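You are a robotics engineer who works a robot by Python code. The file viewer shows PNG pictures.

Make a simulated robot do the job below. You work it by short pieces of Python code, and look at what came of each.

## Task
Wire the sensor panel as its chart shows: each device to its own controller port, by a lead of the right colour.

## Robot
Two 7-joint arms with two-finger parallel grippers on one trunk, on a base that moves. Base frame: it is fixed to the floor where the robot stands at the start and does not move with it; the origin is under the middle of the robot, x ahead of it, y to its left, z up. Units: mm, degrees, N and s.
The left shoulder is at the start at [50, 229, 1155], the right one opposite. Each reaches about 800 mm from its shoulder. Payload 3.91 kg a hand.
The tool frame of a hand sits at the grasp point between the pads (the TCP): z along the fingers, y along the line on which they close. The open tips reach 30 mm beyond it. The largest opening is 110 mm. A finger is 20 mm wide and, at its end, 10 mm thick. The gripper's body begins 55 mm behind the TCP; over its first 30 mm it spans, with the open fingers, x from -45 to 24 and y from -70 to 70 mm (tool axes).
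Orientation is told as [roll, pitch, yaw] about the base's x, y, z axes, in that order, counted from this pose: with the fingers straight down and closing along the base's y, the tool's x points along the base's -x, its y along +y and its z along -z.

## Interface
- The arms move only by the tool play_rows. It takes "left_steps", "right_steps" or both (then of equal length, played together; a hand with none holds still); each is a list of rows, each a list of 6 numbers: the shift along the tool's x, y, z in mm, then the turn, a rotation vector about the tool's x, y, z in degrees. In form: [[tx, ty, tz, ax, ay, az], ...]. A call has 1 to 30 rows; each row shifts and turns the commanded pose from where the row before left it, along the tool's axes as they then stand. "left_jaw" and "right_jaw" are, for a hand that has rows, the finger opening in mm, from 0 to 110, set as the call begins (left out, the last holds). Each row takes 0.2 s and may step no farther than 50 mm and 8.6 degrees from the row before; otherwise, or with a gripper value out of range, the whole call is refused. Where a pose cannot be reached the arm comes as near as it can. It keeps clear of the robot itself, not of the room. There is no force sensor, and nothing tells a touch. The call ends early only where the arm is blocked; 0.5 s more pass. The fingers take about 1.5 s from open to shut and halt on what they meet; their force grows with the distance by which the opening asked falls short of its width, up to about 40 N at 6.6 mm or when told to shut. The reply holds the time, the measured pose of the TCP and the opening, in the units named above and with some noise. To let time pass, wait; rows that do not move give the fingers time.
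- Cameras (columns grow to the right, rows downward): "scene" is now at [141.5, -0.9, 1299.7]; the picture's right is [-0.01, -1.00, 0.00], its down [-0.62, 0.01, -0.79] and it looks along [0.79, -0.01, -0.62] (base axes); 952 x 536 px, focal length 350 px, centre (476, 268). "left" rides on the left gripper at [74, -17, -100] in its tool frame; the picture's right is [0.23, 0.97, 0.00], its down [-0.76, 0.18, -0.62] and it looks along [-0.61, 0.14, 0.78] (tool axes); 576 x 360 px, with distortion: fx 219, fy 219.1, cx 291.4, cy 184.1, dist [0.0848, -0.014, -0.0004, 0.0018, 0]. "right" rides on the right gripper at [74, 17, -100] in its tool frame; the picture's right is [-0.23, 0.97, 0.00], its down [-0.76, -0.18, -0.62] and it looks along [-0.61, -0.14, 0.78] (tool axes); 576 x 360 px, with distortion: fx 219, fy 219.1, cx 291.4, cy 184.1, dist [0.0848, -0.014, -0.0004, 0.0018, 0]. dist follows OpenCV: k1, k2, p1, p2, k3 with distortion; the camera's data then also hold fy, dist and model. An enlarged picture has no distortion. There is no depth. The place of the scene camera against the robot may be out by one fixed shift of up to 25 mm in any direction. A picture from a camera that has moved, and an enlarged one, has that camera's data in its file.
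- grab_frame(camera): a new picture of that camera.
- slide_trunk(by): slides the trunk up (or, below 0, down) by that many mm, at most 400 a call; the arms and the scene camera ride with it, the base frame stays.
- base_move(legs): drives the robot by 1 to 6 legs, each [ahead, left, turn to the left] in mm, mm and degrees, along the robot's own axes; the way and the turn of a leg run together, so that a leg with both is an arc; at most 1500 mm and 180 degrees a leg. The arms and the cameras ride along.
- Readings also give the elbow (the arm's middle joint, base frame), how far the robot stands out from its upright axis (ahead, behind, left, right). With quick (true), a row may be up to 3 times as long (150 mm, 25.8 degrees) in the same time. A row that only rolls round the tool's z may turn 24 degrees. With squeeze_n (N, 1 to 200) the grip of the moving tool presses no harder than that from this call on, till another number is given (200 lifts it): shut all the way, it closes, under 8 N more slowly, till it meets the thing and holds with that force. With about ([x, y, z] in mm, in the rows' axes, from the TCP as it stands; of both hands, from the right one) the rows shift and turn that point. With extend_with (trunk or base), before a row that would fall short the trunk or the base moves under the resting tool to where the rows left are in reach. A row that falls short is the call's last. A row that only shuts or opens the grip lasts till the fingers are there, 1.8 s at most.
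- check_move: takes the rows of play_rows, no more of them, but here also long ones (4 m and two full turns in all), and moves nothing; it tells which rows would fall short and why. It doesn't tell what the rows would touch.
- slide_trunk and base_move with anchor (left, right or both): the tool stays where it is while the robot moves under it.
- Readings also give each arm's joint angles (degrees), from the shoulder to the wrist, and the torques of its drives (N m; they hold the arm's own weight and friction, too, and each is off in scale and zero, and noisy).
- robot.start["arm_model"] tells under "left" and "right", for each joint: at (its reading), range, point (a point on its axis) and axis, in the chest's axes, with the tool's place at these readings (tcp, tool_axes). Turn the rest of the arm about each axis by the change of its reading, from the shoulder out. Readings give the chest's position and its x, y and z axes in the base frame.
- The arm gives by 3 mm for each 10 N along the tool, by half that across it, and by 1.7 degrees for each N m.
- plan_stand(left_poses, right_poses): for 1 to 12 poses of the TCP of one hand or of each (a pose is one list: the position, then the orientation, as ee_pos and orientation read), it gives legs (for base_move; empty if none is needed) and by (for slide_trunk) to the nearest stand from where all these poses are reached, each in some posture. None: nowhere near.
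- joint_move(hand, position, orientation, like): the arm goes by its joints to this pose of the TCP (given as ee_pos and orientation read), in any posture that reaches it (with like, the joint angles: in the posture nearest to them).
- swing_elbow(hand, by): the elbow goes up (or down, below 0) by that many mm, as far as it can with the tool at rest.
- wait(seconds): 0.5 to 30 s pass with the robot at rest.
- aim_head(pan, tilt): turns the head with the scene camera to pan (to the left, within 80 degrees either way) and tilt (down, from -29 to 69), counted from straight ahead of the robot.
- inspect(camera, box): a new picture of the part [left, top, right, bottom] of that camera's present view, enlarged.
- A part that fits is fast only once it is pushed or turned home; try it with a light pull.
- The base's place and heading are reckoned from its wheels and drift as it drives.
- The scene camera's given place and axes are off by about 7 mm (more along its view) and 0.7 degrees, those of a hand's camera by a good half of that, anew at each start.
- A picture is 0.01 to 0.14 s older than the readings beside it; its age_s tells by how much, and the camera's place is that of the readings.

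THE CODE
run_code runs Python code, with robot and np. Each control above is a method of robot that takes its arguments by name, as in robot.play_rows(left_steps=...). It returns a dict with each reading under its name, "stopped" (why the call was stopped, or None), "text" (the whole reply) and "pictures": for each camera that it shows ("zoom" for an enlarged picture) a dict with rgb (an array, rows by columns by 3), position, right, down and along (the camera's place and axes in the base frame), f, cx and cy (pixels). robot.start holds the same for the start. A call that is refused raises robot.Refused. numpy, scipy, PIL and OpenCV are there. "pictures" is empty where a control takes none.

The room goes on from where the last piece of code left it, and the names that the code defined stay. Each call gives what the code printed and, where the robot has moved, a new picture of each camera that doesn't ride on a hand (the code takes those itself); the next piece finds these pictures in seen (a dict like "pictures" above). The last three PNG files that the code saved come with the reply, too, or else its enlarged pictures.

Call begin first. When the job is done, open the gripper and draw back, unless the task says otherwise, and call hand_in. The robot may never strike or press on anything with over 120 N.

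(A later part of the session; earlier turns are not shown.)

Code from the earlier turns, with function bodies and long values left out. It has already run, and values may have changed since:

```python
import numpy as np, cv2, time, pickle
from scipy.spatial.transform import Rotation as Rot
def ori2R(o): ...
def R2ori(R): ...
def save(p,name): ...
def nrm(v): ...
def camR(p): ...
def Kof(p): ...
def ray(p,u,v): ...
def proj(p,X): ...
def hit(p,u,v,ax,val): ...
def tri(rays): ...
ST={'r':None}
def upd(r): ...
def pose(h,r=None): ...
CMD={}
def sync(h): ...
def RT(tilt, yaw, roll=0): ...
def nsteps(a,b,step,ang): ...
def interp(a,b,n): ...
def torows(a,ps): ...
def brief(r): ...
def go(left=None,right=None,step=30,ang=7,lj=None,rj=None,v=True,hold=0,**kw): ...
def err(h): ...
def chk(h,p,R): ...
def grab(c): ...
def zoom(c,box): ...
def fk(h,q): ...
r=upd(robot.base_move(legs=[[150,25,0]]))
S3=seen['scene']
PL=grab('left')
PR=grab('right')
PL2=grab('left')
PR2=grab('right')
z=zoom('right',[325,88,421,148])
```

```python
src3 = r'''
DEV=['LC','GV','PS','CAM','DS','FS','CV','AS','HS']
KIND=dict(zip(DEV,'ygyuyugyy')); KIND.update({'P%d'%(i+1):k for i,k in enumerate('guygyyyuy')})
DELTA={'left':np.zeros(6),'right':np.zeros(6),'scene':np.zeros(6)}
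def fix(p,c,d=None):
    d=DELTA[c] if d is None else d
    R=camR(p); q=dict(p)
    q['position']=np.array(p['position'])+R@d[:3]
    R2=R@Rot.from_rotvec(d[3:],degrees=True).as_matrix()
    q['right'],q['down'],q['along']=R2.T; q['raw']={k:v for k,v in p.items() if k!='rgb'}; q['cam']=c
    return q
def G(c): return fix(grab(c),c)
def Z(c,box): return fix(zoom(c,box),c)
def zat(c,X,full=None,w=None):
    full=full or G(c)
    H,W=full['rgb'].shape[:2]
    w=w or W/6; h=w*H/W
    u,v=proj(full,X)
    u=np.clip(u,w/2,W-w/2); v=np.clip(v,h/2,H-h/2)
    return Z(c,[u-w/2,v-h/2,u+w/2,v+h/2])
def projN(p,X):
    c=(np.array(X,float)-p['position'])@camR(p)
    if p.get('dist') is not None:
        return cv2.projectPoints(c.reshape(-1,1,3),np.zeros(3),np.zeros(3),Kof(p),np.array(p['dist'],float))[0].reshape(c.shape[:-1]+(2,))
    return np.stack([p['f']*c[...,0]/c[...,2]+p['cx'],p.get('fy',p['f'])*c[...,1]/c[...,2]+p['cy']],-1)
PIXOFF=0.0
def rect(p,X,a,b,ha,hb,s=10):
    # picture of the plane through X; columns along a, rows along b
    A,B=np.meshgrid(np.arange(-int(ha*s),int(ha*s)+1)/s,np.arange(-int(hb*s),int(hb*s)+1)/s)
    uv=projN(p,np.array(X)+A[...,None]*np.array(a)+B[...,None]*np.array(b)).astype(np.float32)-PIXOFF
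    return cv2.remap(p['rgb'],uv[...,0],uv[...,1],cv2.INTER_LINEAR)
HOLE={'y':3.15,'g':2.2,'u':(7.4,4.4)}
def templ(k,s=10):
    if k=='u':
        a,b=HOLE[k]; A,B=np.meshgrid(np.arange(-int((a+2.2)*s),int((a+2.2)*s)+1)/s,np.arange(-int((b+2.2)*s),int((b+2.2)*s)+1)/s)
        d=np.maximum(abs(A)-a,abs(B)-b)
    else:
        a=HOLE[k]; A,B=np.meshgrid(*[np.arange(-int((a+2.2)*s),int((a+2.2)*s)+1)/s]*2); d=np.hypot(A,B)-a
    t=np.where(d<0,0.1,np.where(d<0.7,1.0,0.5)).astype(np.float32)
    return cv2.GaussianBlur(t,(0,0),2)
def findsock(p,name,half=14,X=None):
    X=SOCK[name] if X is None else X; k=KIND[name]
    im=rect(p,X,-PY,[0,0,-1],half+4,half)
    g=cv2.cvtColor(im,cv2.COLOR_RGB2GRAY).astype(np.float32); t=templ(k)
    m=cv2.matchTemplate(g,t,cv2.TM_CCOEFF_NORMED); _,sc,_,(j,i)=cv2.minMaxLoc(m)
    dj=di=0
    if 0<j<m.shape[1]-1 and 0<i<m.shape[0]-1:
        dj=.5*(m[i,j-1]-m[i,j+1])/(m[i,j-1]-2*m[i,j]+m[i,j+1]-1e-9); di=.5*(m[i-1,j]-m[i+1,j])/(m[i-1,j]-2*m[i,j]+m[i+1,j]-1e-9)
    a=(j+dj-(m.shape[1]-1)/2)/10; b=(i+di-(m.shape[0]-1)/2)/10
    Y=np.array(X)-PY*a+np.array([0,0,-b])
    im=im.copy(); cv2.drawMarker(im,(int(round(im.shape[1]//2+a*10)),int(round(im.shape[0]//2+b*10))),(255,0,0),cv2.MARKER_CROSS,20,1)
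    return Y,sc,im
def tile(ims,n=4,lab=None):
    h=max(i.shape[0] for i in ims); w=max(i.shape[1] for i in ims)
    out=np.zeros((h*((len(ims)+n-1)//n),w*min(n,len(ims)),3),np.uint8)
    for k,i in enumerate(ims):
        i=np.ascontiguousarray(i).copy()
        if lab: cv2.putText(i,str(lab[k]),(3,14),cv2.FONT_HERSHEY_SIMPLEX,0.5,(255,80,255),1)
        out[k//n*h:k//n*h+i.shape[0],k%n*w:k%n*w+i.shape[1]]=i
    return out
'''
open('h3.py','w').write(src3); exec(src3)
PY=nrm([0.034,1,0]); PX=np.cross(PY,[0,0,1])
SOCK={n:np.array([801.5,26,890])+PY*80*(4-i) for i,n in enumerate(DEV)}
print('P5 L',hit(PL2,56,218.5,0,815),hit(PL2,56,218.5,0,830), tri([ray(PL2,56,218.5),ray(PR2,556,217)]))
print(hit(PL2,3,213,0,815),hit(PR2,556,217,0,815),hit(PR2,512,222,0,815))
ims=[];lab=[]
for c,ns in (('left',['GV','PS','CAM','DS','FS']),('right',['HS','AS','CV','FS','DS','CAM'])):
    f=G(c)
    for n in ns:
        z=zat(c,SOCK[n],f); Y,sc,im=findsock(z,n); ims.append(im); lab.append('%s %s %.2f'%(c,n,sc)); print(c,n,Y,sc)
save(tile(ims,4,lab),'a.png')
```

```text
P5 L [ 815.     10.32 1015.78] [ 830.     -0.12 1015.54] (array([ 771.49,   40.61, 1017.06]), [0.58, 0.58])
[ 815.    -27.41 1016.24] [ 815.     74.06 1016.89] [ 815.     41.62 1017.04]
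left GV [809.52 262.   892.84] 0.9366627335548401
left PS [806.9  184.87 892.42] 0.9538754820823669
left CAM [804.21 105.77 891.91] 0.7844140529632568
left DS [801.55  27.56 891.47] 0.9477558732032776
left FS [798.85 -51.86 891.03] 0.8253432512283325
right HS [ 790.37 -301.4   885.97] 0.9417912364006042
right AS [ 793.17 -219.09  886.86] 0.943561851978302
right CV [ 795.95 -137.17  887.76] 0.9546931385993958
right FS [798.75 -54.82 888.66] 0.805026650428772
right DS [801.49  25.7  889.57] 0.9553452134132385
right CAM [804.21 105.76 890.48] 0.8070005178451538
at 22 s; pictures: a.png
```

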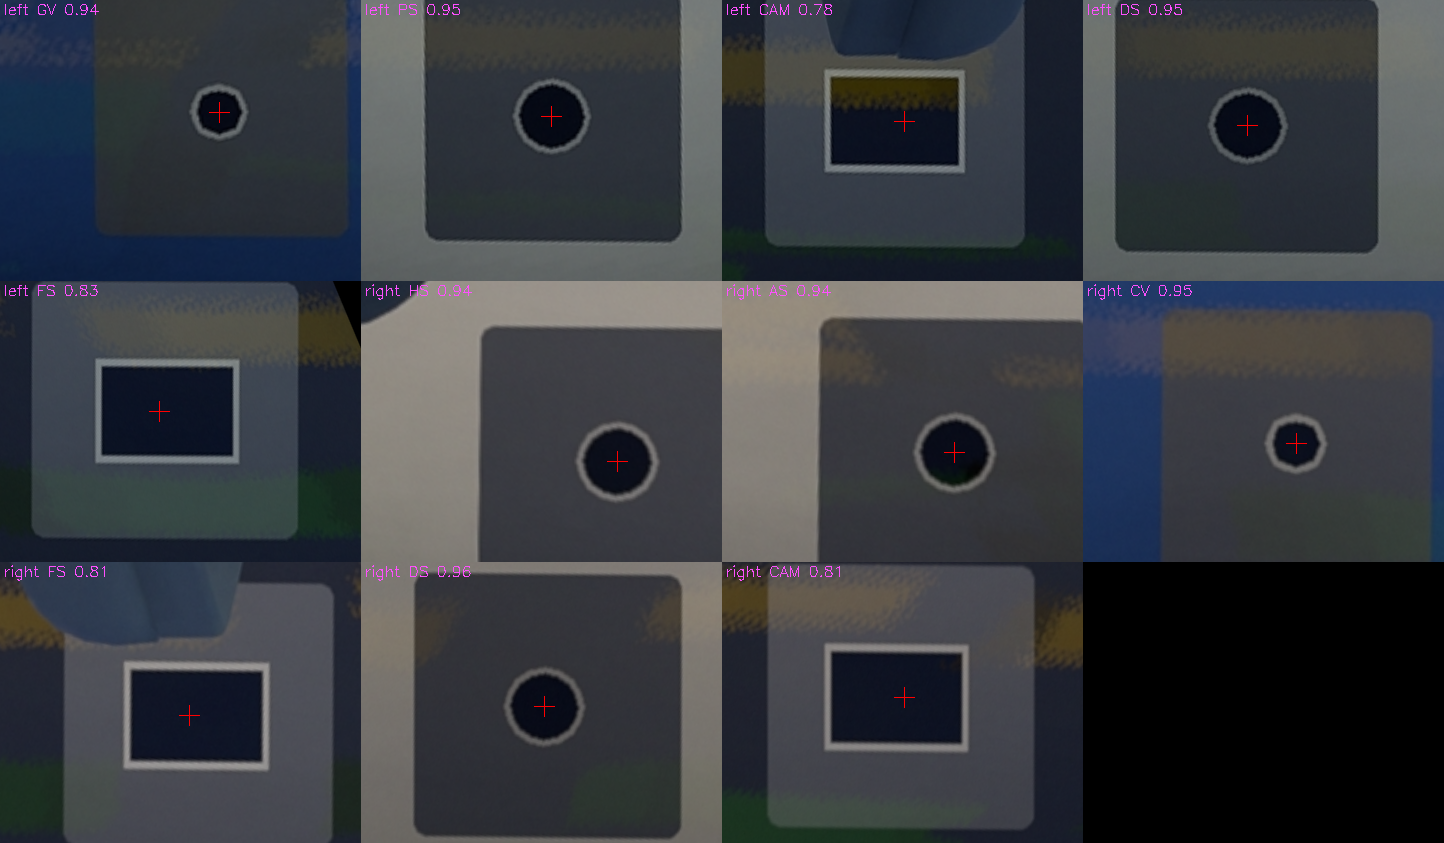

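```python
HOLE['u']=(6.5,4.4)
OBS=[]
def collect(c,names,thr=0.8,half=14,show=None):
    f=G(c); H,W=f['rgb'].shape[:2]; out=[]
    for n in names:
        cc=camR(f).T@(SOCK[n]-f['position'])
        if cc[2]<0.4*np.linalg.norm(cc): continue
        u,v=proj(f,SOCK[n])
        if not(10<u<W-10 and 10<v<H-10): continue
        if c!='scene' and v>205+ (u if c=='left' else W-u)*0.06 and 60<u<510: continue
        z=zat(c,SOCK[n],f); Y,sc,im=findsock(z,n,half)
        if show is not None: show.append((im,'%s %s %.2f'%(c,n,sc)))
        if sc>thr:
            d=camR(z).T@(Y-z['position'])
            OBS.append(dict(c=c,n=n,p=np.array(z['raw']['position']),R=camR(z['raw']),d=d/np.linalg.norm(d),sc=sc,t=ST['r']['time_s'])); out.append(n)
    return out
print(collect('left',DEV),collect('right',DEV))
go(left=([700,170,1060],RT(50,0)),right=([700,-110,1060],RT(50,0)))
PL3=grab('left');PR3=grab('right')
save(PL3,'a.png'); save(PR3,'b.png')
```

```text
['LC', 'GV', 'PS', 'CAM', 'DS', 'FS'] ['CAM', 'DS', 'FS', 'CV', 'AS', 'HS']
t=23.7 L [705.3, 170.1, 1060.4] [0.2, -50.0, -0.1] w109.8 | R [701.8, -108.7, 1060.8] [-0.1, -50.1, 0.1] w110.2 |
at 24 s; pictures: scene, a.png, b.png
```

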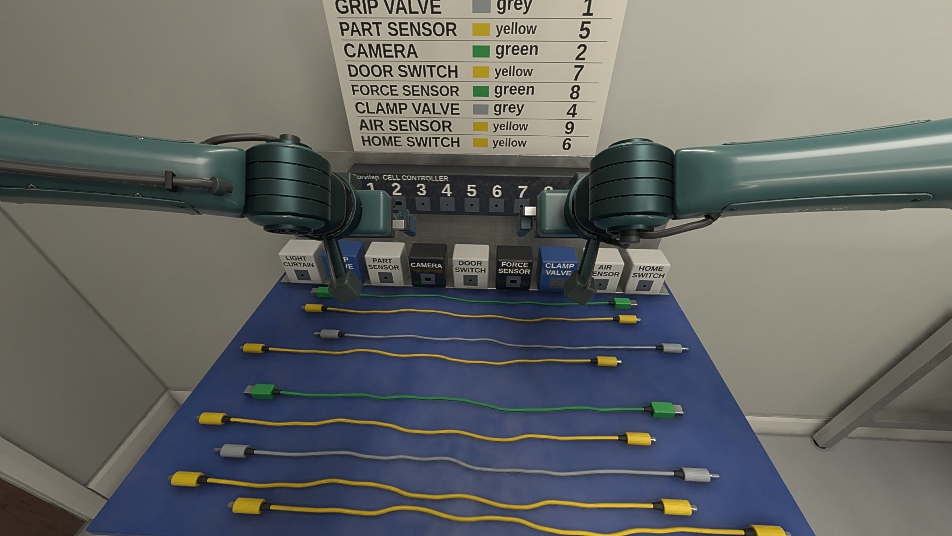

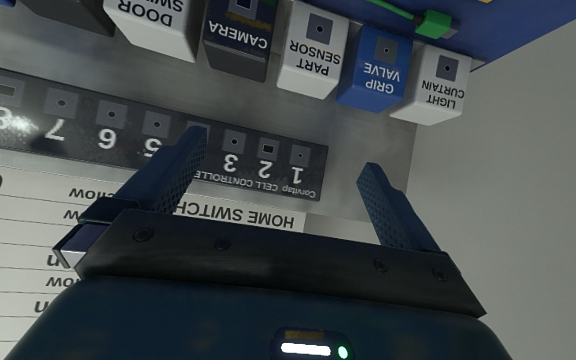

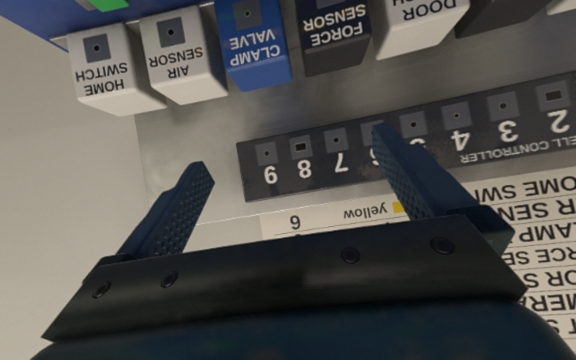

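```python
P5,e=tri([ray(PL3,157,124.5),ray(PR3,413,124)]);print(P5,e)
P3,e=tri([ray(PL3,234,141.5),ray(PR3,503,106)]);print(P3,e)
P7,e=tri([ray(PL3,62,103),ray(PR3,336,139.5)]);print(P7,e)
for i in range(9): SOCK['P%d'%(i+1)]=P5+PY*np.linalg.norm(P3-P7)/4*(4-i)
ALL=list(SOCK)
sh=[]
print(collect('left',ALL,show=sh),collect('right',ALL,show=sh))
save(tile([cv2.resize(s[0],None,fx=.5,fy=.5) for s in sh],7,[s[1] for s in sh]),'a.png')
for i in range(3):
    go(left=CMD['left'],right=CMD['right'],v=False); print(err('left'),err('right'),ST['r']['chest position'])
print(ST['r']['text'])
```

```text
[ 864.31   24.01 1015.13] [1.2, 1.2]
[ 864.08  112.33 1016.51] [0.78, 0.78]
[ 862.23  -66.15 1014.38] [1.24, 1.24]
['LC', 'GV', 'PS', 'P1', 'P2', 'P3', 'P5', 'P6', 'P7'] ['CV', 'AS', 'HS', 'P2', 'P3', 'P4', 'P5', 'P7', 'P8', 'P9']
(array([5.2, 0.2, 0.3]), array([ 0.13, -0.  ,  0.05])) (array([1.7, 1.4, 0.6]), array([-0.06, -0.1 ,  0.02])) [151.4, 24.2, 1154.8]
(array([5.2, 0.2, 0.2]), array([ 0.13, -0.  ,  0.05])) (array([1.7, 1.4, 0.7]), array([-0.06, -0.1 ,  0.02])) [151.4, 24.2, 1154.8]
(array([5.2, 0.2, 0.2]), array([ 0.13, -0.  ,  0.05])) (array([1.8, 1.4, 0.7]), array([-0.06, -0.1 ,  0.02])) [151.4, 24.2, 1154.8]
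time_s: 24.6
left_ee_pos: [705.2, 170.2, 1060.2]
left_orientation: [0.2, -50.0, -0.1]
left_width: 109.8
left_joint angles: [116.9, 37.6, -117.2, 113.3, 52.8, -62.5, 89.5]
left_joint torques: [12.2, -0.79, 4.07, -3.27, -0.68, -0.01, 0.14]
left_elbow: [431.6, 429.5, 1265.6]
right_ee_pos: [701.8, -108.6, 1060.7]
right_orientation: [-0.1, -50.1, 0.1]
right_width: 110.2
right_joint angles: [113.7, 37.4, -112.6, 113.6, -127.7, 66.6, -91.1]
right_joint torques: [11.95, -1.4, 6.29, -1.48, -0.51, 0.1, -0.05]
right_elbow: [441.5, -376.1, 1252.2]
left joints allow a turn about the tool's z of: [280.0, -170.0]
right joints allow a turn about the tool's z of: [310.0, -100.0]
trunk travel left (down, up): [-375.0, 128.0]
robot x, y, heading: [148.1, 24.1, 0.1]
stands out: [583.0, 295.0, 473.0, 470.0]
chest position: [151.4, 24.2, 1154.8]
chest axes: [[1.0, 0.0043, 0.0], [-0.0043, 1.0, 0.0], [0.0, 0.0, 1.0]]
head pan, tilt: [-0.1, 38.0]
at 25 s; pictures: scene, a.png
```

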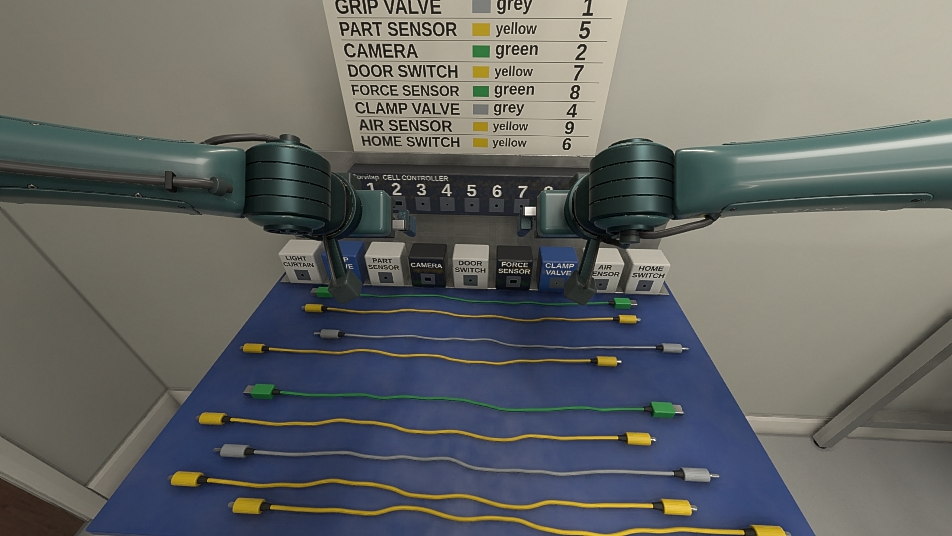

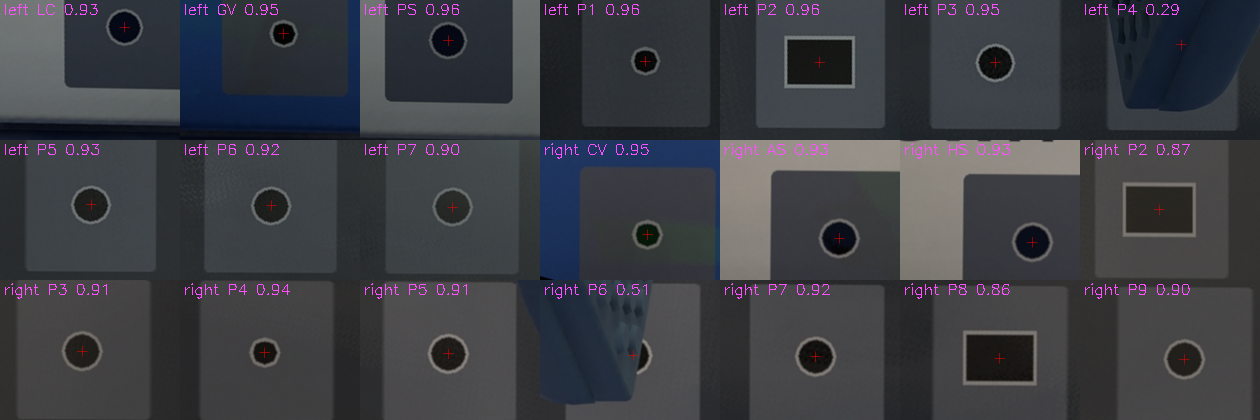

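```python
def gom(left=None,right=None,**kw):
    if left is not None: sync('left')
    if right is not None: sync('right')
    return go(left=left,right=right,**kw)
poses=[([730,260,960],20,0,0),([720,230,1000],30,-30,0),([720,170,980],25,30,0),([700,200,1020],45,0,20),([740,150,1030],40,-15,-20),([640,300,1050],40,-25,0),([740,300,950],35,10,-15)]
for p,t,y,ro in poses:
    L=(p,RT(t,y,ro)); Rr=([p[0]-8,50-p[1],p[2]],RT(t,-y,-ro))
    a,b=chk('left',*L),chk('right',*Rr)
    if 'every' not in a or 'every' not in b: print('skip',p,a,b); continue
    gom(left=L,right=Rr,hold=2)
    print('  ',err('left')[0],err('right')[0],collect('left',ALL),collect('right',ALL))
print(len(OBS))
```

```text
t=27.0 L [724.1, 259.9, 957.4] [-0.1, -20.2, 0.0] w109.8 | R [720.4, -208.3, 961.5] [0.4, -20.0, -0.1] w110.2 | 
   [-5.9 -0.1 -2.6] [-1.6  1.7  1.5] ['LC', 'GV', 'CAM', 'P4'] ['FS', 'AS', 'HS']
t=28.6 L [720.6, 229.3, 1001.7] [0.1, -29.8, -30.2] w109.8 | R [711.5, -184.0, 999.1] [-0.2, -30.0, 29.9] w110.2 | 
   [ 0.6 -0.7  1.7] [-0.5 -4.  -0.9] ['LC', 'GV', 'PS', 'CAM', 'DS', 'FS', 'CV', 'AS'] ['LC', 'GV', 'PS', 'CAM', 'DS', 'FS', 'CV', 'AS', 'HS']
t=30.9 L [720.2, 170.2, 980.7] [-0.2, -24.7, 30.2] w109.8 | R [712.2, -117.3, 980.4] [0.0, -24.7, -30.0] w110.2 | 
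   [0.2 0.2 0.7] [0.2 2.7 0.4] ['LC', 'GV', 'PS', 'CAM', 'P4'] ['FS', 'CV', 'AS', 'P6']
t=32.9 L [700.5, 200.3, 1019.8] [27.4, -41.6, -18.9] w109.8 | R [693.7, -150.5, 1018.7] [-27.7, -41.7, 19.3] w110.2 | 
   [ 0.5  0.3 -0.2] [ 1.7 -0.5 -1.3] ['LC', 'GV', 'PS', 'CAM', 'DS', 'P1', 'P2', 'P3'] ['DS', 'FS', 'CV', 'AS', 'HS', 'P3', 'P7', 'P8', 'P9']
t=35.4 L [740.8, 150.1, 1029.0] [-25.6, -37.3, 1.1] w109.8 | R [729.3, -101.7, 1030.0] [25.4, -37.0, -0.9] w110.2 | 
   [ 0.8  0.1 -1. ] [-2.7 -1.7  0. ] ['GV', 'PS', 'CAM', 'DS', 'P2', 'P3', 'P4', 'P5', 'P8', 'P9'] ['CAM', 'DS', 'FS', 'CV', 'AS', 'P1', 'P2', 'P3', 'P5', 'P6', 'P7', 'P8']
t=37.4 L [640.7, 298.0, 1050.9] [0.2, -40.1, -25.5] w109.8 | R [632.4, -250.8, 1048.7] [-0.1, -39.9, 25.1] w110.2 | 
   [ 0.7 -2.   0.9] [ 0.4 -0.8 -1.3] ['LC', 'GV', 'PS', 'CAM', 'DS', 'FS', 'CV', 'AS', 'HS', 'P1', 'P2', 'P3', 'P4', 'P8', 'P9'] ['LC', 'GV', 'PS', 'CAM', 'DS', 'FS', 'CV', 'AS', 'HS', 'P1', 'P6', 'P7', 'P8', 'P9']
t=39.4 L [740.4, 298.3, 951.1] [-18.2, -33.6, 20.7] w109.8 | R [733.3, -251.8, 950.8] [18.3, -33.9, -20.6] w110.2 | 
   [ 0.4 -1.7  1.1] [ 1.3 -1.8  0.8] ['LC', 'GV', 'PS', 'P2'] ['CV', 'AS', 'HS']
139
at 39 s; pictures: scene, 275_zoom.png, 276_zoom.png, 277_zoom.png
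```

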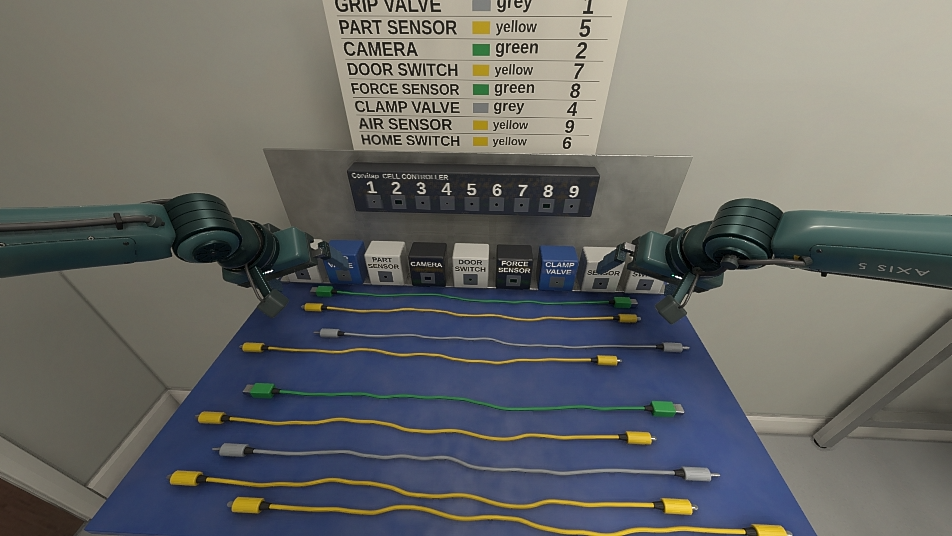

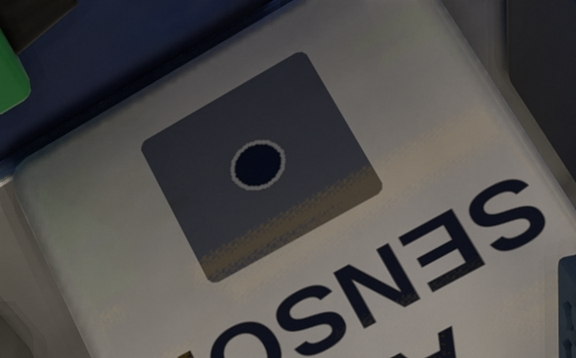

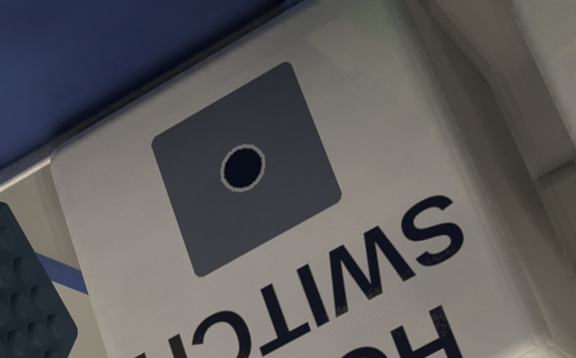

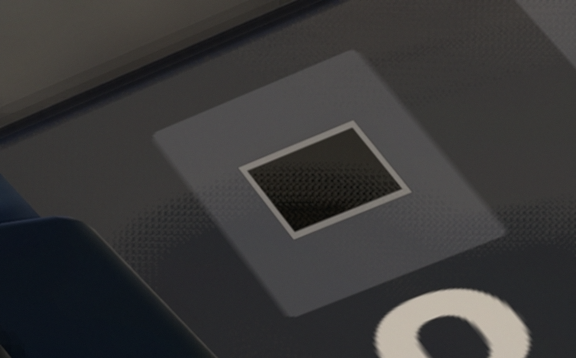

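```python
from scipy.optimize import least_squares
def ba(cams=('left','right'),obs=None,verbose=True):
    obs=[o for o in (obs or OBS) if o['c'] in cams]
    names=list(SOCK)
    x0=np.concatenate([DELTA[c] for c in cams]+[SOCK[n] for n in names])
    ci=np.array([cams.index(o['c']) for o in obs]); ni=np.array([names.index(o['n']) for o in obs])
    P=np.array([o['p'] for o in obs]); Rr=np.array([o['R'] for o in obs]); D=np.array([o['d'] for o in obs])
    def res(x,full=False):
        d=x[:6*len(cams)].reshape(-1,6); X=x[6*len(cams):].reshape(-1,3)
        o=P+np.einsum('nij,nj->ni',Rr,d[ci,:3]); dr=np.einsum('nij,nj->ni',Rr,Rot.from_rotvec(d[ci,3:],degrees=True).apply(D))
        w=X[ni]-o; e=w-dr*np.sum(w*dr,1)[:,None]
        if full: return e
        return np.concatenate([e.ravel(),(d*[.01,.01,.01,.05,.05,.05]).ravel()])
    s=least_squares(res,x0,loss='soft_l1',f_scale=0.4)
    e=res(s.x,True); en=np.linalg.norm(e,axis=1)
    if verbose: print('rms',np.sqrt(np.mean(en**2)),'median',np.median(en),'max',en.max())
    return dict(zip(cams,s.x[:6*len(cams)].reshape(-1,6))),dict(zip(names,s.x[6*len(cams):].reshape(-1,3))),obs,e
D_,X_,ob,e=ba()
print(D_)
for n in X_: print(n,X_[n])
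import collections
g=collections.defaultdict(list)
for o,ee in zip(ob,e): g[(o['t'],o['c'])].append(ee)
for k in g: print(k,len(g[k]),np.mean(g[k],0),np.std(g[k],0))
```

```text
rms 0.6765624417131203 median 0.48687279321601246 max 1.7460212097506205
{'left': array([ 1.88, -4.49, -7.61,  0.05,  0.34, -0.17]), 'right': array([ 4.88, -2.4 ,  0.86,  0.24, -0.3 , -0.47])}
LC [811.68 346.96 886.21]
GV [808.23 267.25 886.27]
PS [804.75 187.35 886.51]
CAM [801.36 106.95 886.57]
DS [797.7   26.63 887.  ]
FS [793.9  -53.31 887.68]
CV [ 790.21 -132.92  887.98]
AS [ 786.52 -212.43  888.53]
HS [ 782.92 -291.79  888.81]
P1 [ 865.61  201.38 1011.36]
P2 [ 863.6   156.97 1011.47]
P3 [ 862.09  112.86 1011.38]
P4 [ 859.66   68.82 1011.84]
P5 [ 857.5    24.59 1011.73]
P6 [ 855.49  -19.02 1012.01]
P7 [ 853.35  -63.27 1011.94]
P8 [ 851.19 -107.13 1012.42]
P9 [ 849.13 -151.   1012.69]
(22.0, 'left') 6 [0.07 0.73 0.32] [0.22 0.41 0.27]
(22.0, 'right') 6 [-0.02  0.19 -0.07] [0.19 0.12 0.22]
(23.7, 'left') 9 [-0.03 -0.3   0.02] [0.11 0.24 0.22]
(23.7, 'right') 10 [0.1  0.2  0.02] [0.16 0.17 0.15]
(27.0, 'left') 4 [ 0.21 -0.06  0.15] [0.09 0.18 0.34]
(27.0, 'right') 3 [-0.66 -0.11 -0.69] [0.15 0.19 0.08]
(28.6, 'left') 8 [ 0.41  0.65 -0.37] [0.18 0.08 0.59]
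(28.6, 'right') 9 [-0.15  0.19  0.17] [0.14 0.12 0.13]
(30.9, 'left') 5 [ 0.07 -0.88 -0.21] [0.13 0.49 0.14]
(30.9, 'right') 4 [-0.28 -0.52 -0.13] [0.22 0.19 0.15]
(32.9, 'left') 8 [-0.2   0.09 -0.6 ] [0.16 0.25 0.35]
(32.9, 'right') 9 [-0.06 -0.3   0.47] [0.17 0.41 0.31]
(35.4, 'left') 10 [0.17 0.51 0.09] [0.09 0.36 0.24]
(35.4, 'right') 12 [0.01 0.01 0.22] [0.09 0.17 0.19]
(37.4, 'left') 15 [-0.16 -0.41  0.2 ] [0.23 0.24 0.25]
(37.4, 'right') 14 [ 0.07 -0.11 -0.24] [0.18 0.17 0.13]
(39.4, 'left') 4 [-0.37 -0.1  -1.23] [0.31 0.12 0.3 ]
(39.4, 'right') 3 [0.03 0.06 0.03] [0.02 0.06 0.06]
at 39 s; pictures: none, as the robot has not moved
```

```python
DELTA.update(D_); SOCK.update(X_)
PY=nrm([SOCK['LC'][0]-SOCK['HS'][0],SOCK['LC'][1]-SOCK['HS'][1],0]); PX=np.cross(PY,[0,0,1]); PYAW=np.degrees(np.arctan2(PX[1],PX[0])); print(PY,PX,PYAW)
A_L=G('left');A_R=G('right')
L=([700,290,960],RT(10,87));Rr=([680,-240,960],RT(10,-93))
print(chk('left',*L),chk('right',*Rr))
gom(left=L,right=Rr,hold=2)
print(ST['r']['left_joint angles'],ST['r']['right_joint angles'])
B_L=G('left');B_R=G('right')
def big(p,s=2): return cv2.resize(p['rgb'],None,fx=s,fy=s,interpolation=cv2.INTER_CUBIC)
save(tile([big(A_L,1.5),big(A_R,1.5),big(B_L,1.5),big(B_R,1.5)],2),'a.png')
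```

```text
[0.04 1.   0.  ] [ 1.   -0.04  0.  ] -2.5777884014132706
every row is in reach every row is in reach
t=42.4 L [696.5, 293.3, 959.9] [-0.1, -9.8, 87.2] w109.8 | R [678.0, -237.9, 961.3] [-0.3, -10.1, -92.9] w110.2 | 
[104.6, 36.8, -115.5, 79.6, 96.7, -81.9, 126.9] [105.2, 39.0, -114.9, 84.7, -83.5, 83.6, -44.2]
at 42 s; pictures: scene, a.png
```

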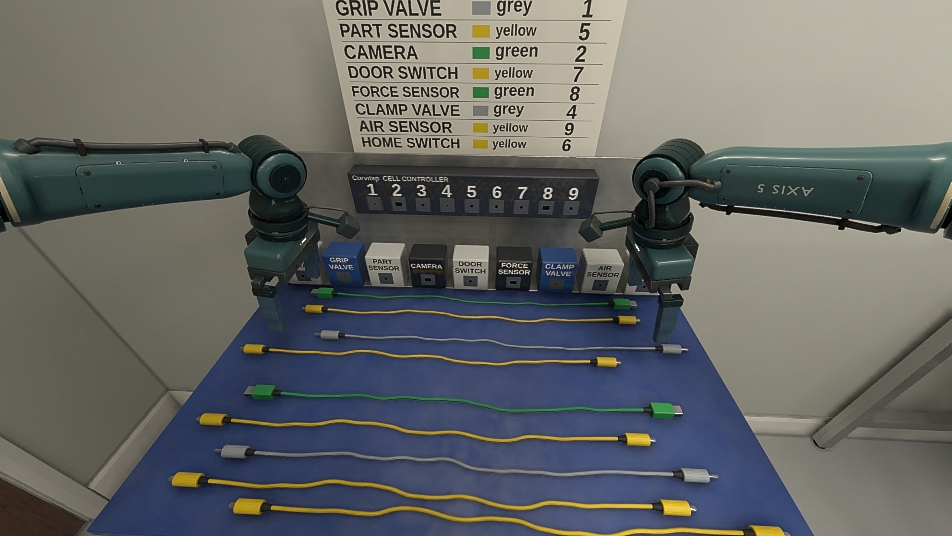

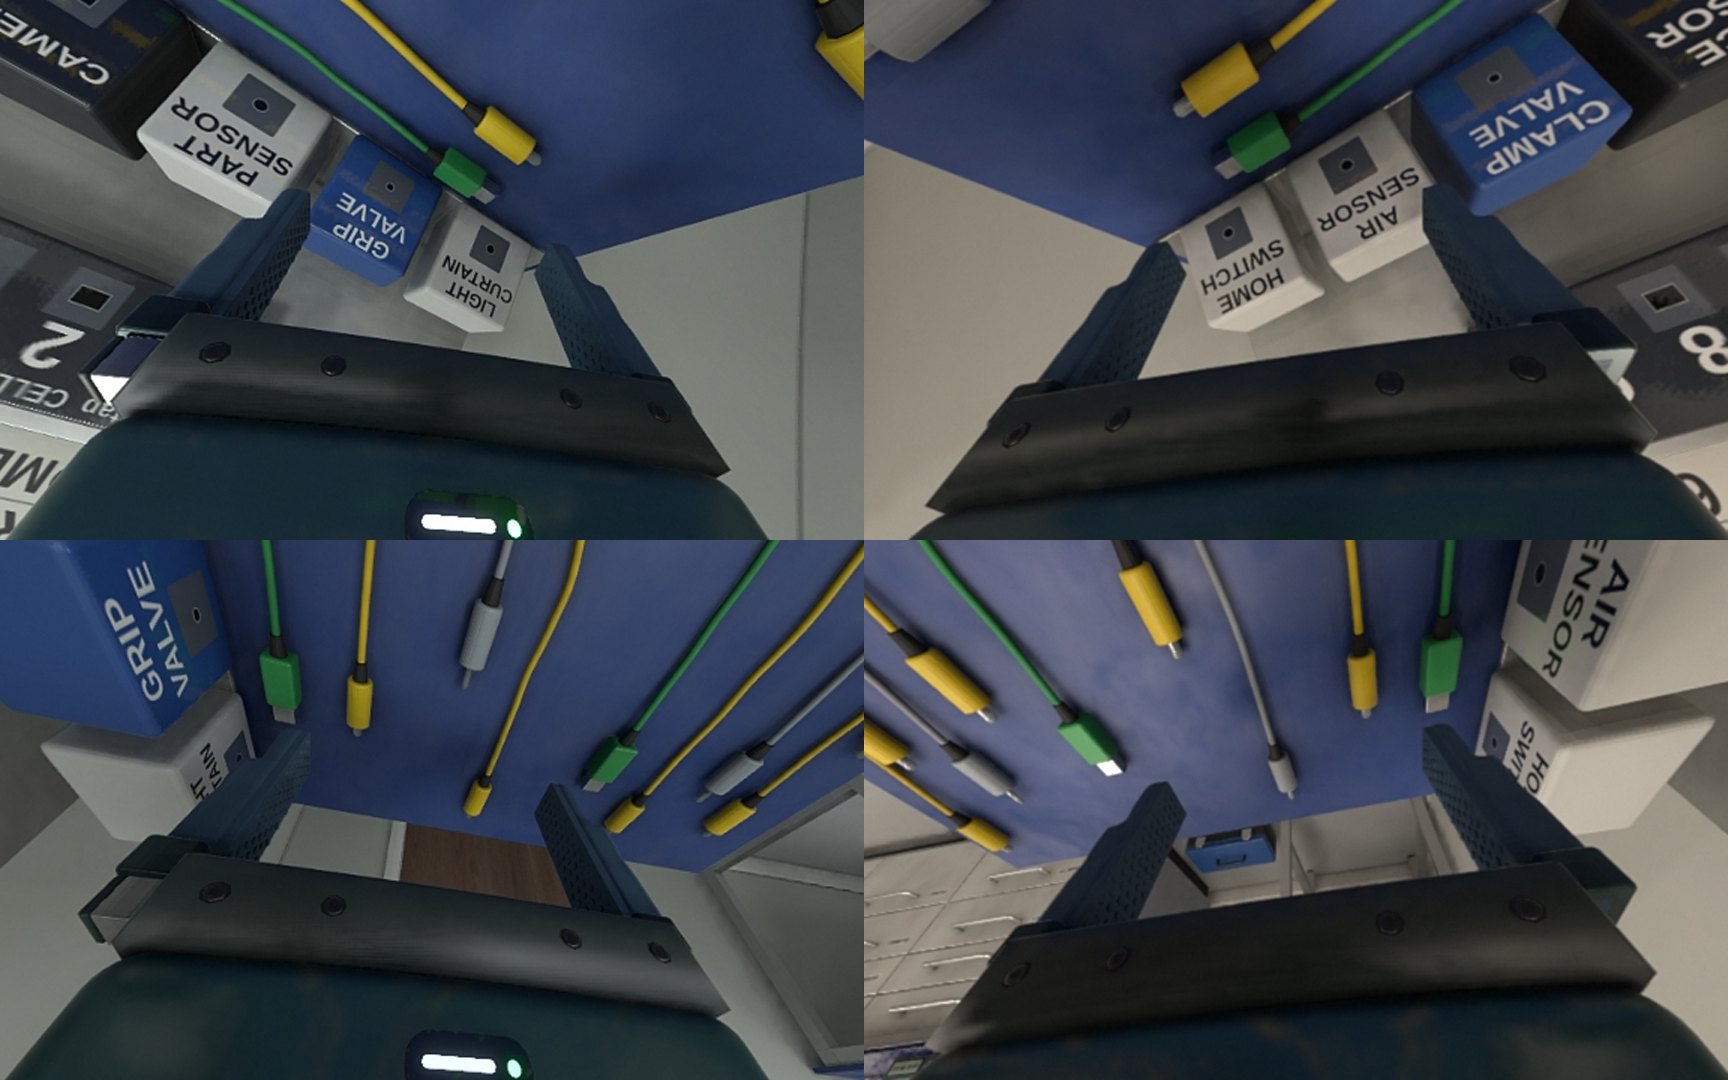

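```python
def uv(U,V,s=1.5,ox=0,oy=0): return ((U-ox+.5)/s-.5,(V-oy+.5)/s-.5)
def hitplane(p,u,v,X,n):
    o,d=ray(p,u,v); return o+d*np.dot(X-o,n)/np.dot(d,n)
print('L2 left tip',tri([ray(A_L,*uv(537,160)),ray(B_L,*uv(357,733,oy=540))]))
print('L2 left boot end',tri([ray(A_L,*uv(466,107)),ray(B_L,*uv(362,664,oy=540))]))
print('L1 left boot end',tri([ray(A_L,*uv(427,151)),ray(B_L,*uv(276,637,oy=540))]))
print('L2 right tip',tri([ray(A_R,*uv(1180,108,ox=864)),ray(B_R,*uv(1366,714,ox=864,oy=540))]))
print('L2 right boot end',tri([ray(A_R,*uv(1274,45,ox=864)),ray(B_R,*uv(1357,635,ox=864,oy=540))]))
print('L1 right boot end',tri([ray(A_R,*uv(1298,115,ox=864)),ray(B_R,*uv(1444,618,ox=864,oy=540))]))
print('GV top corner',hitplane(B_L,*uv(160,735,oy=540),SOCK['GV'],PX),'bottom',hitplane(B_L,*uv(230,670,oy=540),SOCK['GV'],PX))
print('PS corners',[hitplane(A_L,*uv(*q),SOCK['GV'],PX) for q in [(138,130),(268,205),(332,117),(213,43)]])
print('AS top corner',hitplane(B_R,*uv(1584,709,ox=864,oy=540),SOCK['AS'],PX))
ims=[Z('left',[140,50,284,140])['rgb'],Z('left',[270,25,414,115])['rgb'],Z('right',[300,40,444,130])['rgb'],Z('right',[90,90,234,180])['rgb']]
save(tile(ims,2),'a.png')
```

```text
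L2 left tip (array([743.86, 325.75, 867.41]), [0.07, 0.07])
L2 left boot end (array([741.02, 281.2 , 868.24]), [0.35, 0.35])
L1 left boot end (array([783.28, 276.5 , 868.98]), [0.16, 0.16])
L2 right tip (array([ 717.92, -264.21,  867.89]), [0.22, 0.22])
L2 right boot end (array([ 718.52, -219.  ,  870.13]), [0.15, 0.15])
L1 right boot end (array([ 758.82, -224.23,  867.41]), [1.17, 1.17])
GV top corner [809.56 296.93 933.73] bottom [809.63 298.35 871.4 ]
PS corners [array([803.24, 156.51, 933.74]), array([805.96, 216.83, 936.07]), array([806.06, 219.06, 868.85]), array([803.19, 155.33, 872.2 ])]
AS top corner [ 785.28 -239.82  938.71]
at 42 s; pictures: a.png
```

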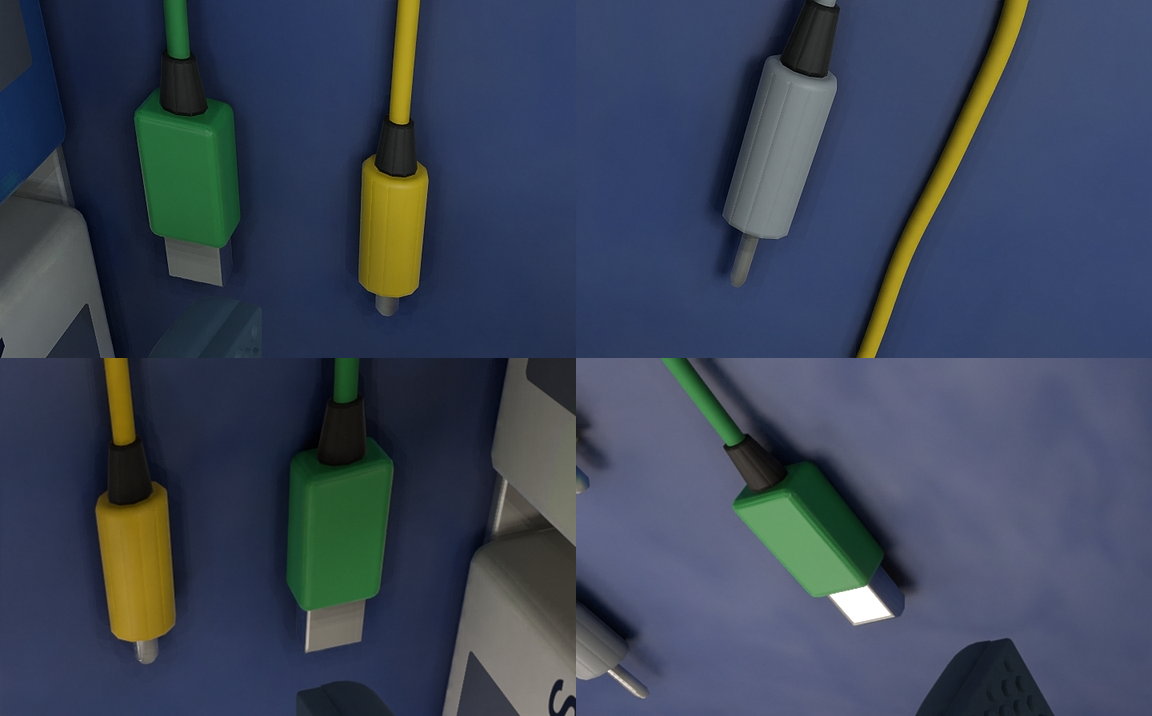

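```python
L=([600,150,1000],RT(30,-90));Rr=([620,-20,1000],RT(0,0))
print(chk('left',*L),chk('right',*Rr))
gom(left=([650,290,1020],RT(10,87)),right=([650,-240,1020],RT(10,-93)),v=False)
gom(left=([600,250,1020],RT(20,0)),right=([620,-150,1020],RT(10,0)),v=False)
L=([600,130,1000],RT(30,-90));Rr=([600,-20,1000],RT(0,-90))
print(chk('left',*L),chk('right',*Rr))
```

```text
every row is in reach every row is in reach
every row is in reach every row is in reach
at 47 s; pictures: scene
```

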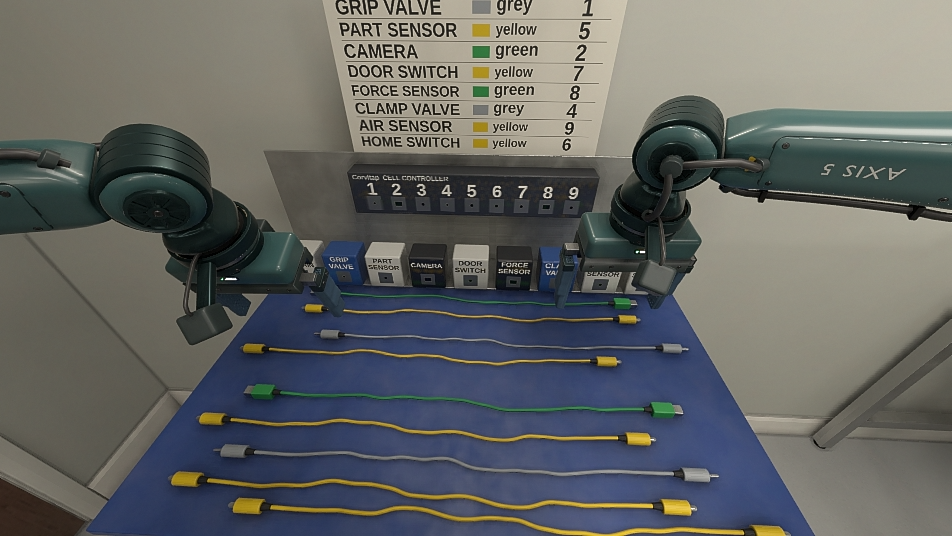

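```python
gom(left=([590,130,1000],RT(45,-90)),right=([600,-20,1010],RT(0,-90)),rj=20,hold=6)
f=G('left'); p,R=pose('right')
z=zat('left',p+R@[0,0,-15],f,w=192)
im1=rect(z,p+R@[10,0,-15],R@[0,1,0],R@[0,0,1],45,55,s=6)
gom(right=([600,-20,1010],RT(0,0)),hold=2)
f=G('left'); p,R=pose('right')
z=zat('left',p+R@[0,0,-15],f,w=192)
im2=rect(z,p+R@[0,15,-15],R@[1,0,0],R@[0,0,1],45,55,s=6)
def grid(im,s,step=10,col=(255,0,0)):
    im=im.copy(); h,w=im.shape[:2]; o=im.copy()
    for k in range(-30,31):
        x=int(round(w//2+k*step*s)); y=int(round(h//2+k*step*s))
        cv2.line(o,(x,0),(x,h),col if k else (0,255,255),1); cv2.line(o,(0,y),(w,y),col if k else (0,255,255),1)
    return cv2.addWeighted(im,.65,o,.35,0)
save(tile([grid(im1,6),grid(im2,6),f['rgb']],3),'a.png')
```

```text
t=50.8 L [590.1, 130.3, 1000.7] [-0.4, -45.3, -89.2] w109.8 | R [599.5, -20.1, 1012.6] [0.0, 0.2, -89.8] w20.4 | 
t=53.9 L [590.1, 130.3, 1000.6] [-0.4, -45.3, -89.2] w109.8 | R [600.3, -19.0, 1008.7] [0.1, 0.2, -0.1] w20.4 |
at 54 s; pictures: scene, a.png
```

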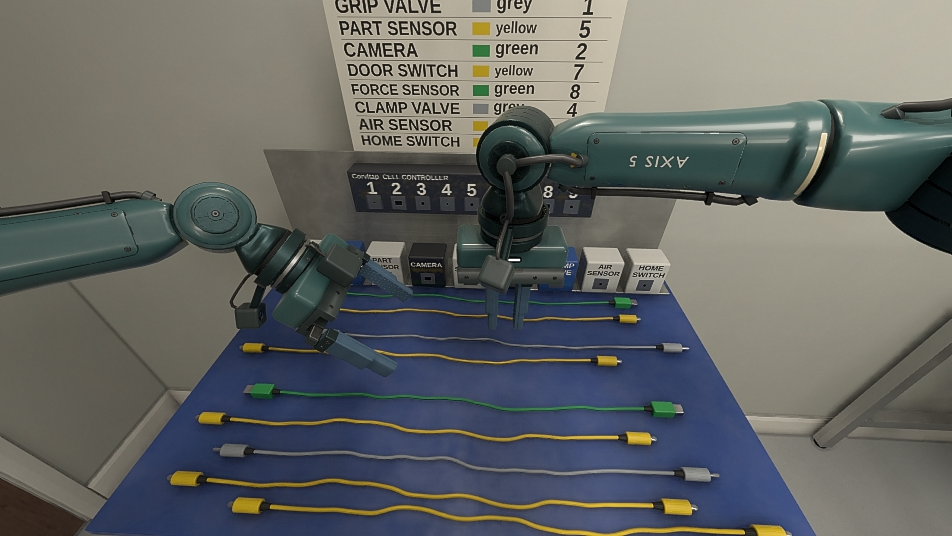

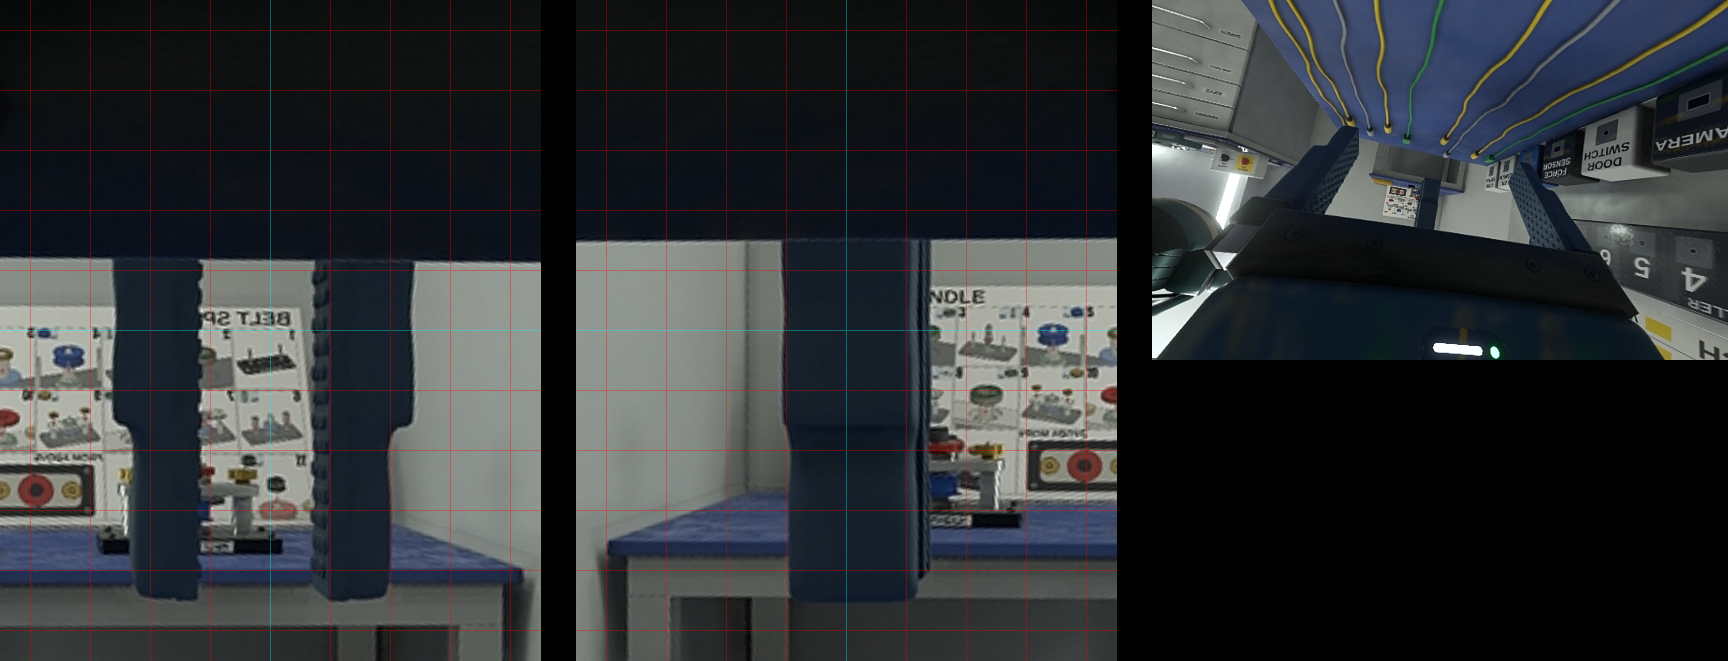

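```python
gom(right=([620,-200,1020],RT(20,0)),rj=110)
L=([520,230,1000],RT(15,-125))
print(chk('left',*L))
gom(left=L,hold=2)
f=G('left'); 
im=rect(f,[350,24,860],[1,0,0],[0,0,-1],250,250,s=1.6)
save(tile([big(f,1.6),grid(im,1.6,50)],2),'a.png')
print(ST['r']['text'])
```

```text
t=55.8 L [590.1, 130.4, 1000.5] [-0.5, -45.3, -89.2] w109.8 | R [617.9, -203.6, 1020.4] [-0.3, -20.4, 0.3] w110.0 | 
every row is in reach
t=57.9 L [520.8, 231.5, 1000.6] [-0.1, -14.8, -125.2] w109.8 | R [617.8, -203.2, 1020.5] [-0.3, -20.4, 0.3] w110.0 | 
time_s: 57.9
left_ee_pos: [520.8, 231.5, 1000.6]
left_orientation: [-0.1, -14.8, -125.2]
left_width: 109.8
left_joint angles: [105.1, 59.6, -102.7, 117.7, 110.9, -81.6, -69.7]
left_joint torques: [9.93, -1.89, 3.98, -2.22, 0.33, 0.04, 0.15]
left_elbow: [369.1, 512.6, 1197.3]
right_ee_pos: [617.8, -203.2, 1020.5]
right_orientation: [-0.3, -20.4, 0.3]
right_width: 110.0
right_joint angles: [110.3, 56.0, -106.0, 117.2, -97.5, 76.1, -117.7]
right_joint torques: [10.17, -2.18, 6.31, -1.29, -0.21, -0.11, -0.08]
right_elbow: [382.9, -449.9, 1216.4]
left joints allow a turn about the tool's z of: [100.0, -250.0]
trunk travel left (down, up): [-375.0, 128.0]
robot x, y, heading: [151.5, 24.6, 0.2]
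stands out: [487.0, 295.0, 552.0, 541.0]
chest position: [152.7, 24.3, 1157.0]
chest axes: [[1.0, 0.0043, 0.0001], [-0.0043, 1.0, 0.0], [-0.0001, 0.0, 1.0]]
head pan, tilt: [-0.1, 38.0]
at 58 s; pictures: scene, a.png
```

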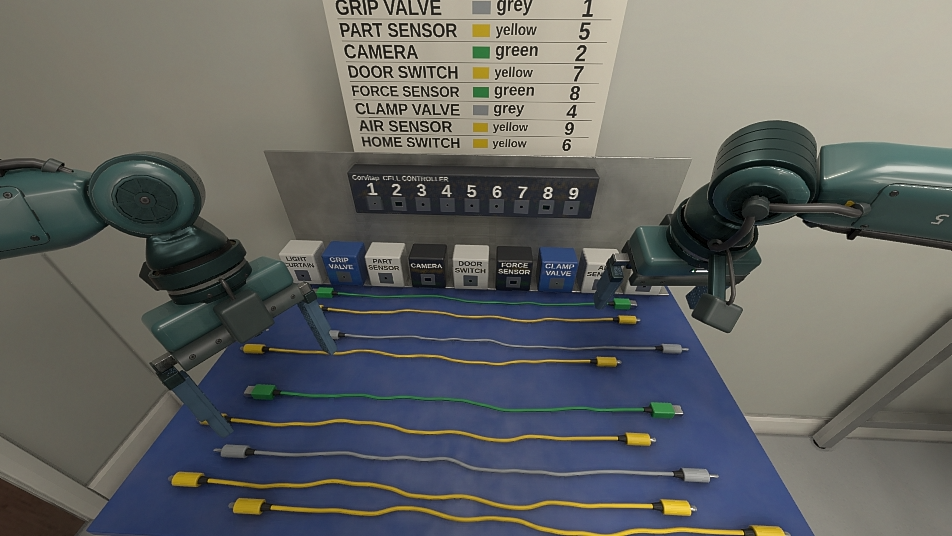

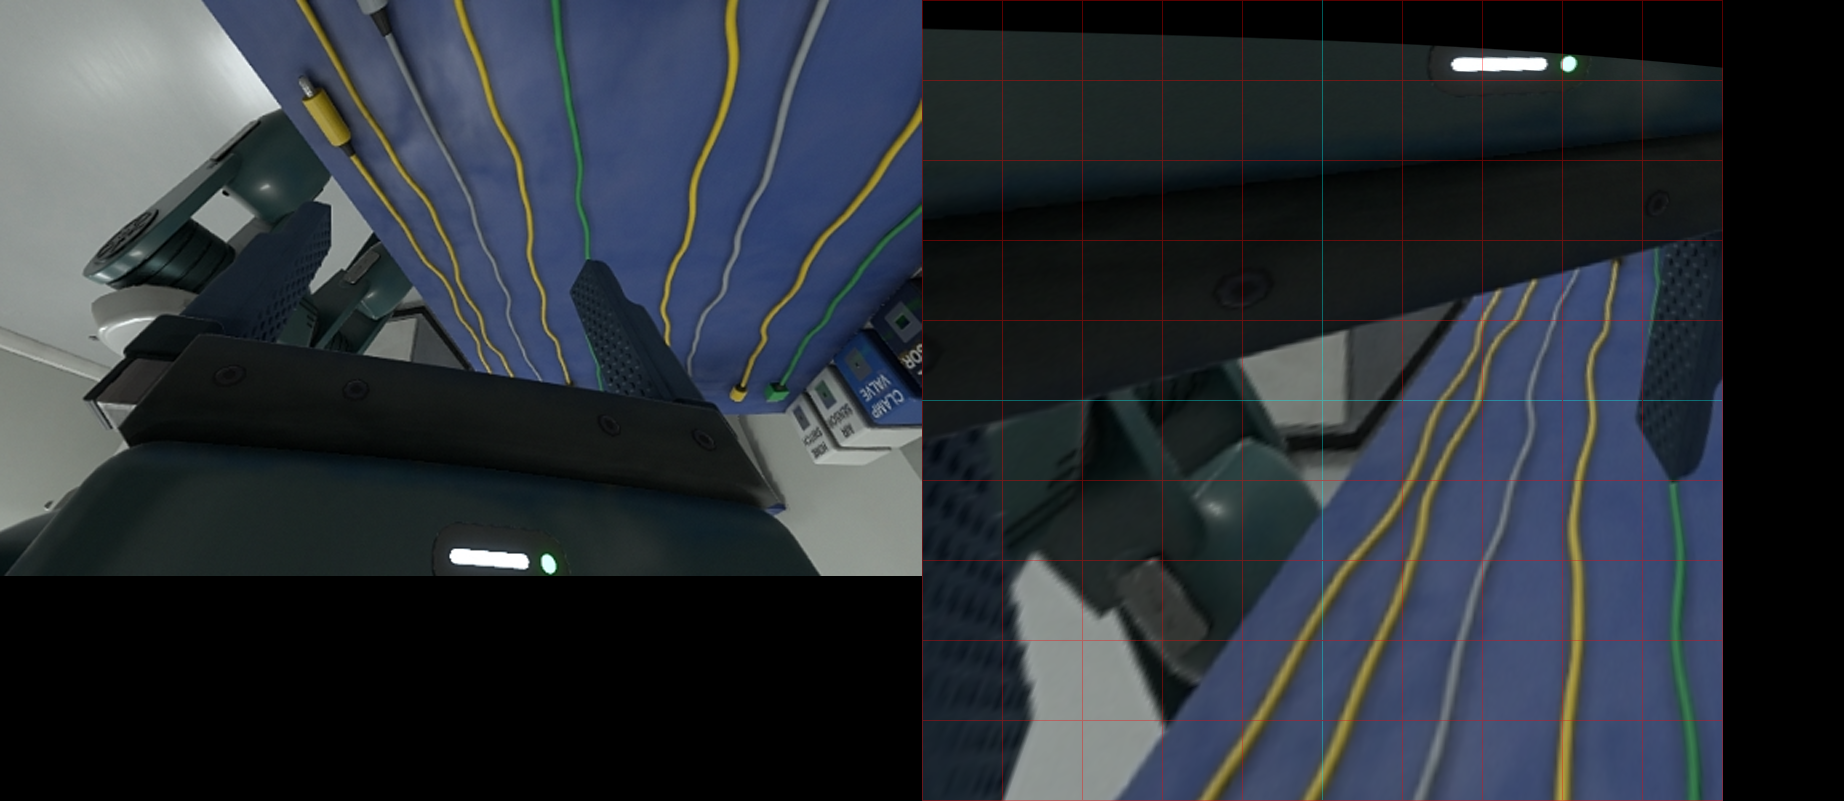

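```python
L=([440,330,1000],RT(35,-110))
print(chk('left',*L))
gom(left=L,hold=2)
f=G('left'); 
im=rect(f,[300,24,860],[1,0,0],[0,0,-1],250,250,s=1.6)
save(tile([big(f,1.6),grid(im,1.6,50)],2),'a.png')
```

```text
every row is in reach
t=59.5 L [441.0, 328.5, 998.8] [0.1, -35.2, -109.9] w109.8 | R [618.0, -203.5, 1020.3] [-0.2, -20.2, 0.1] w110.0 |
at 59 s; pictures: scene, a.png
```

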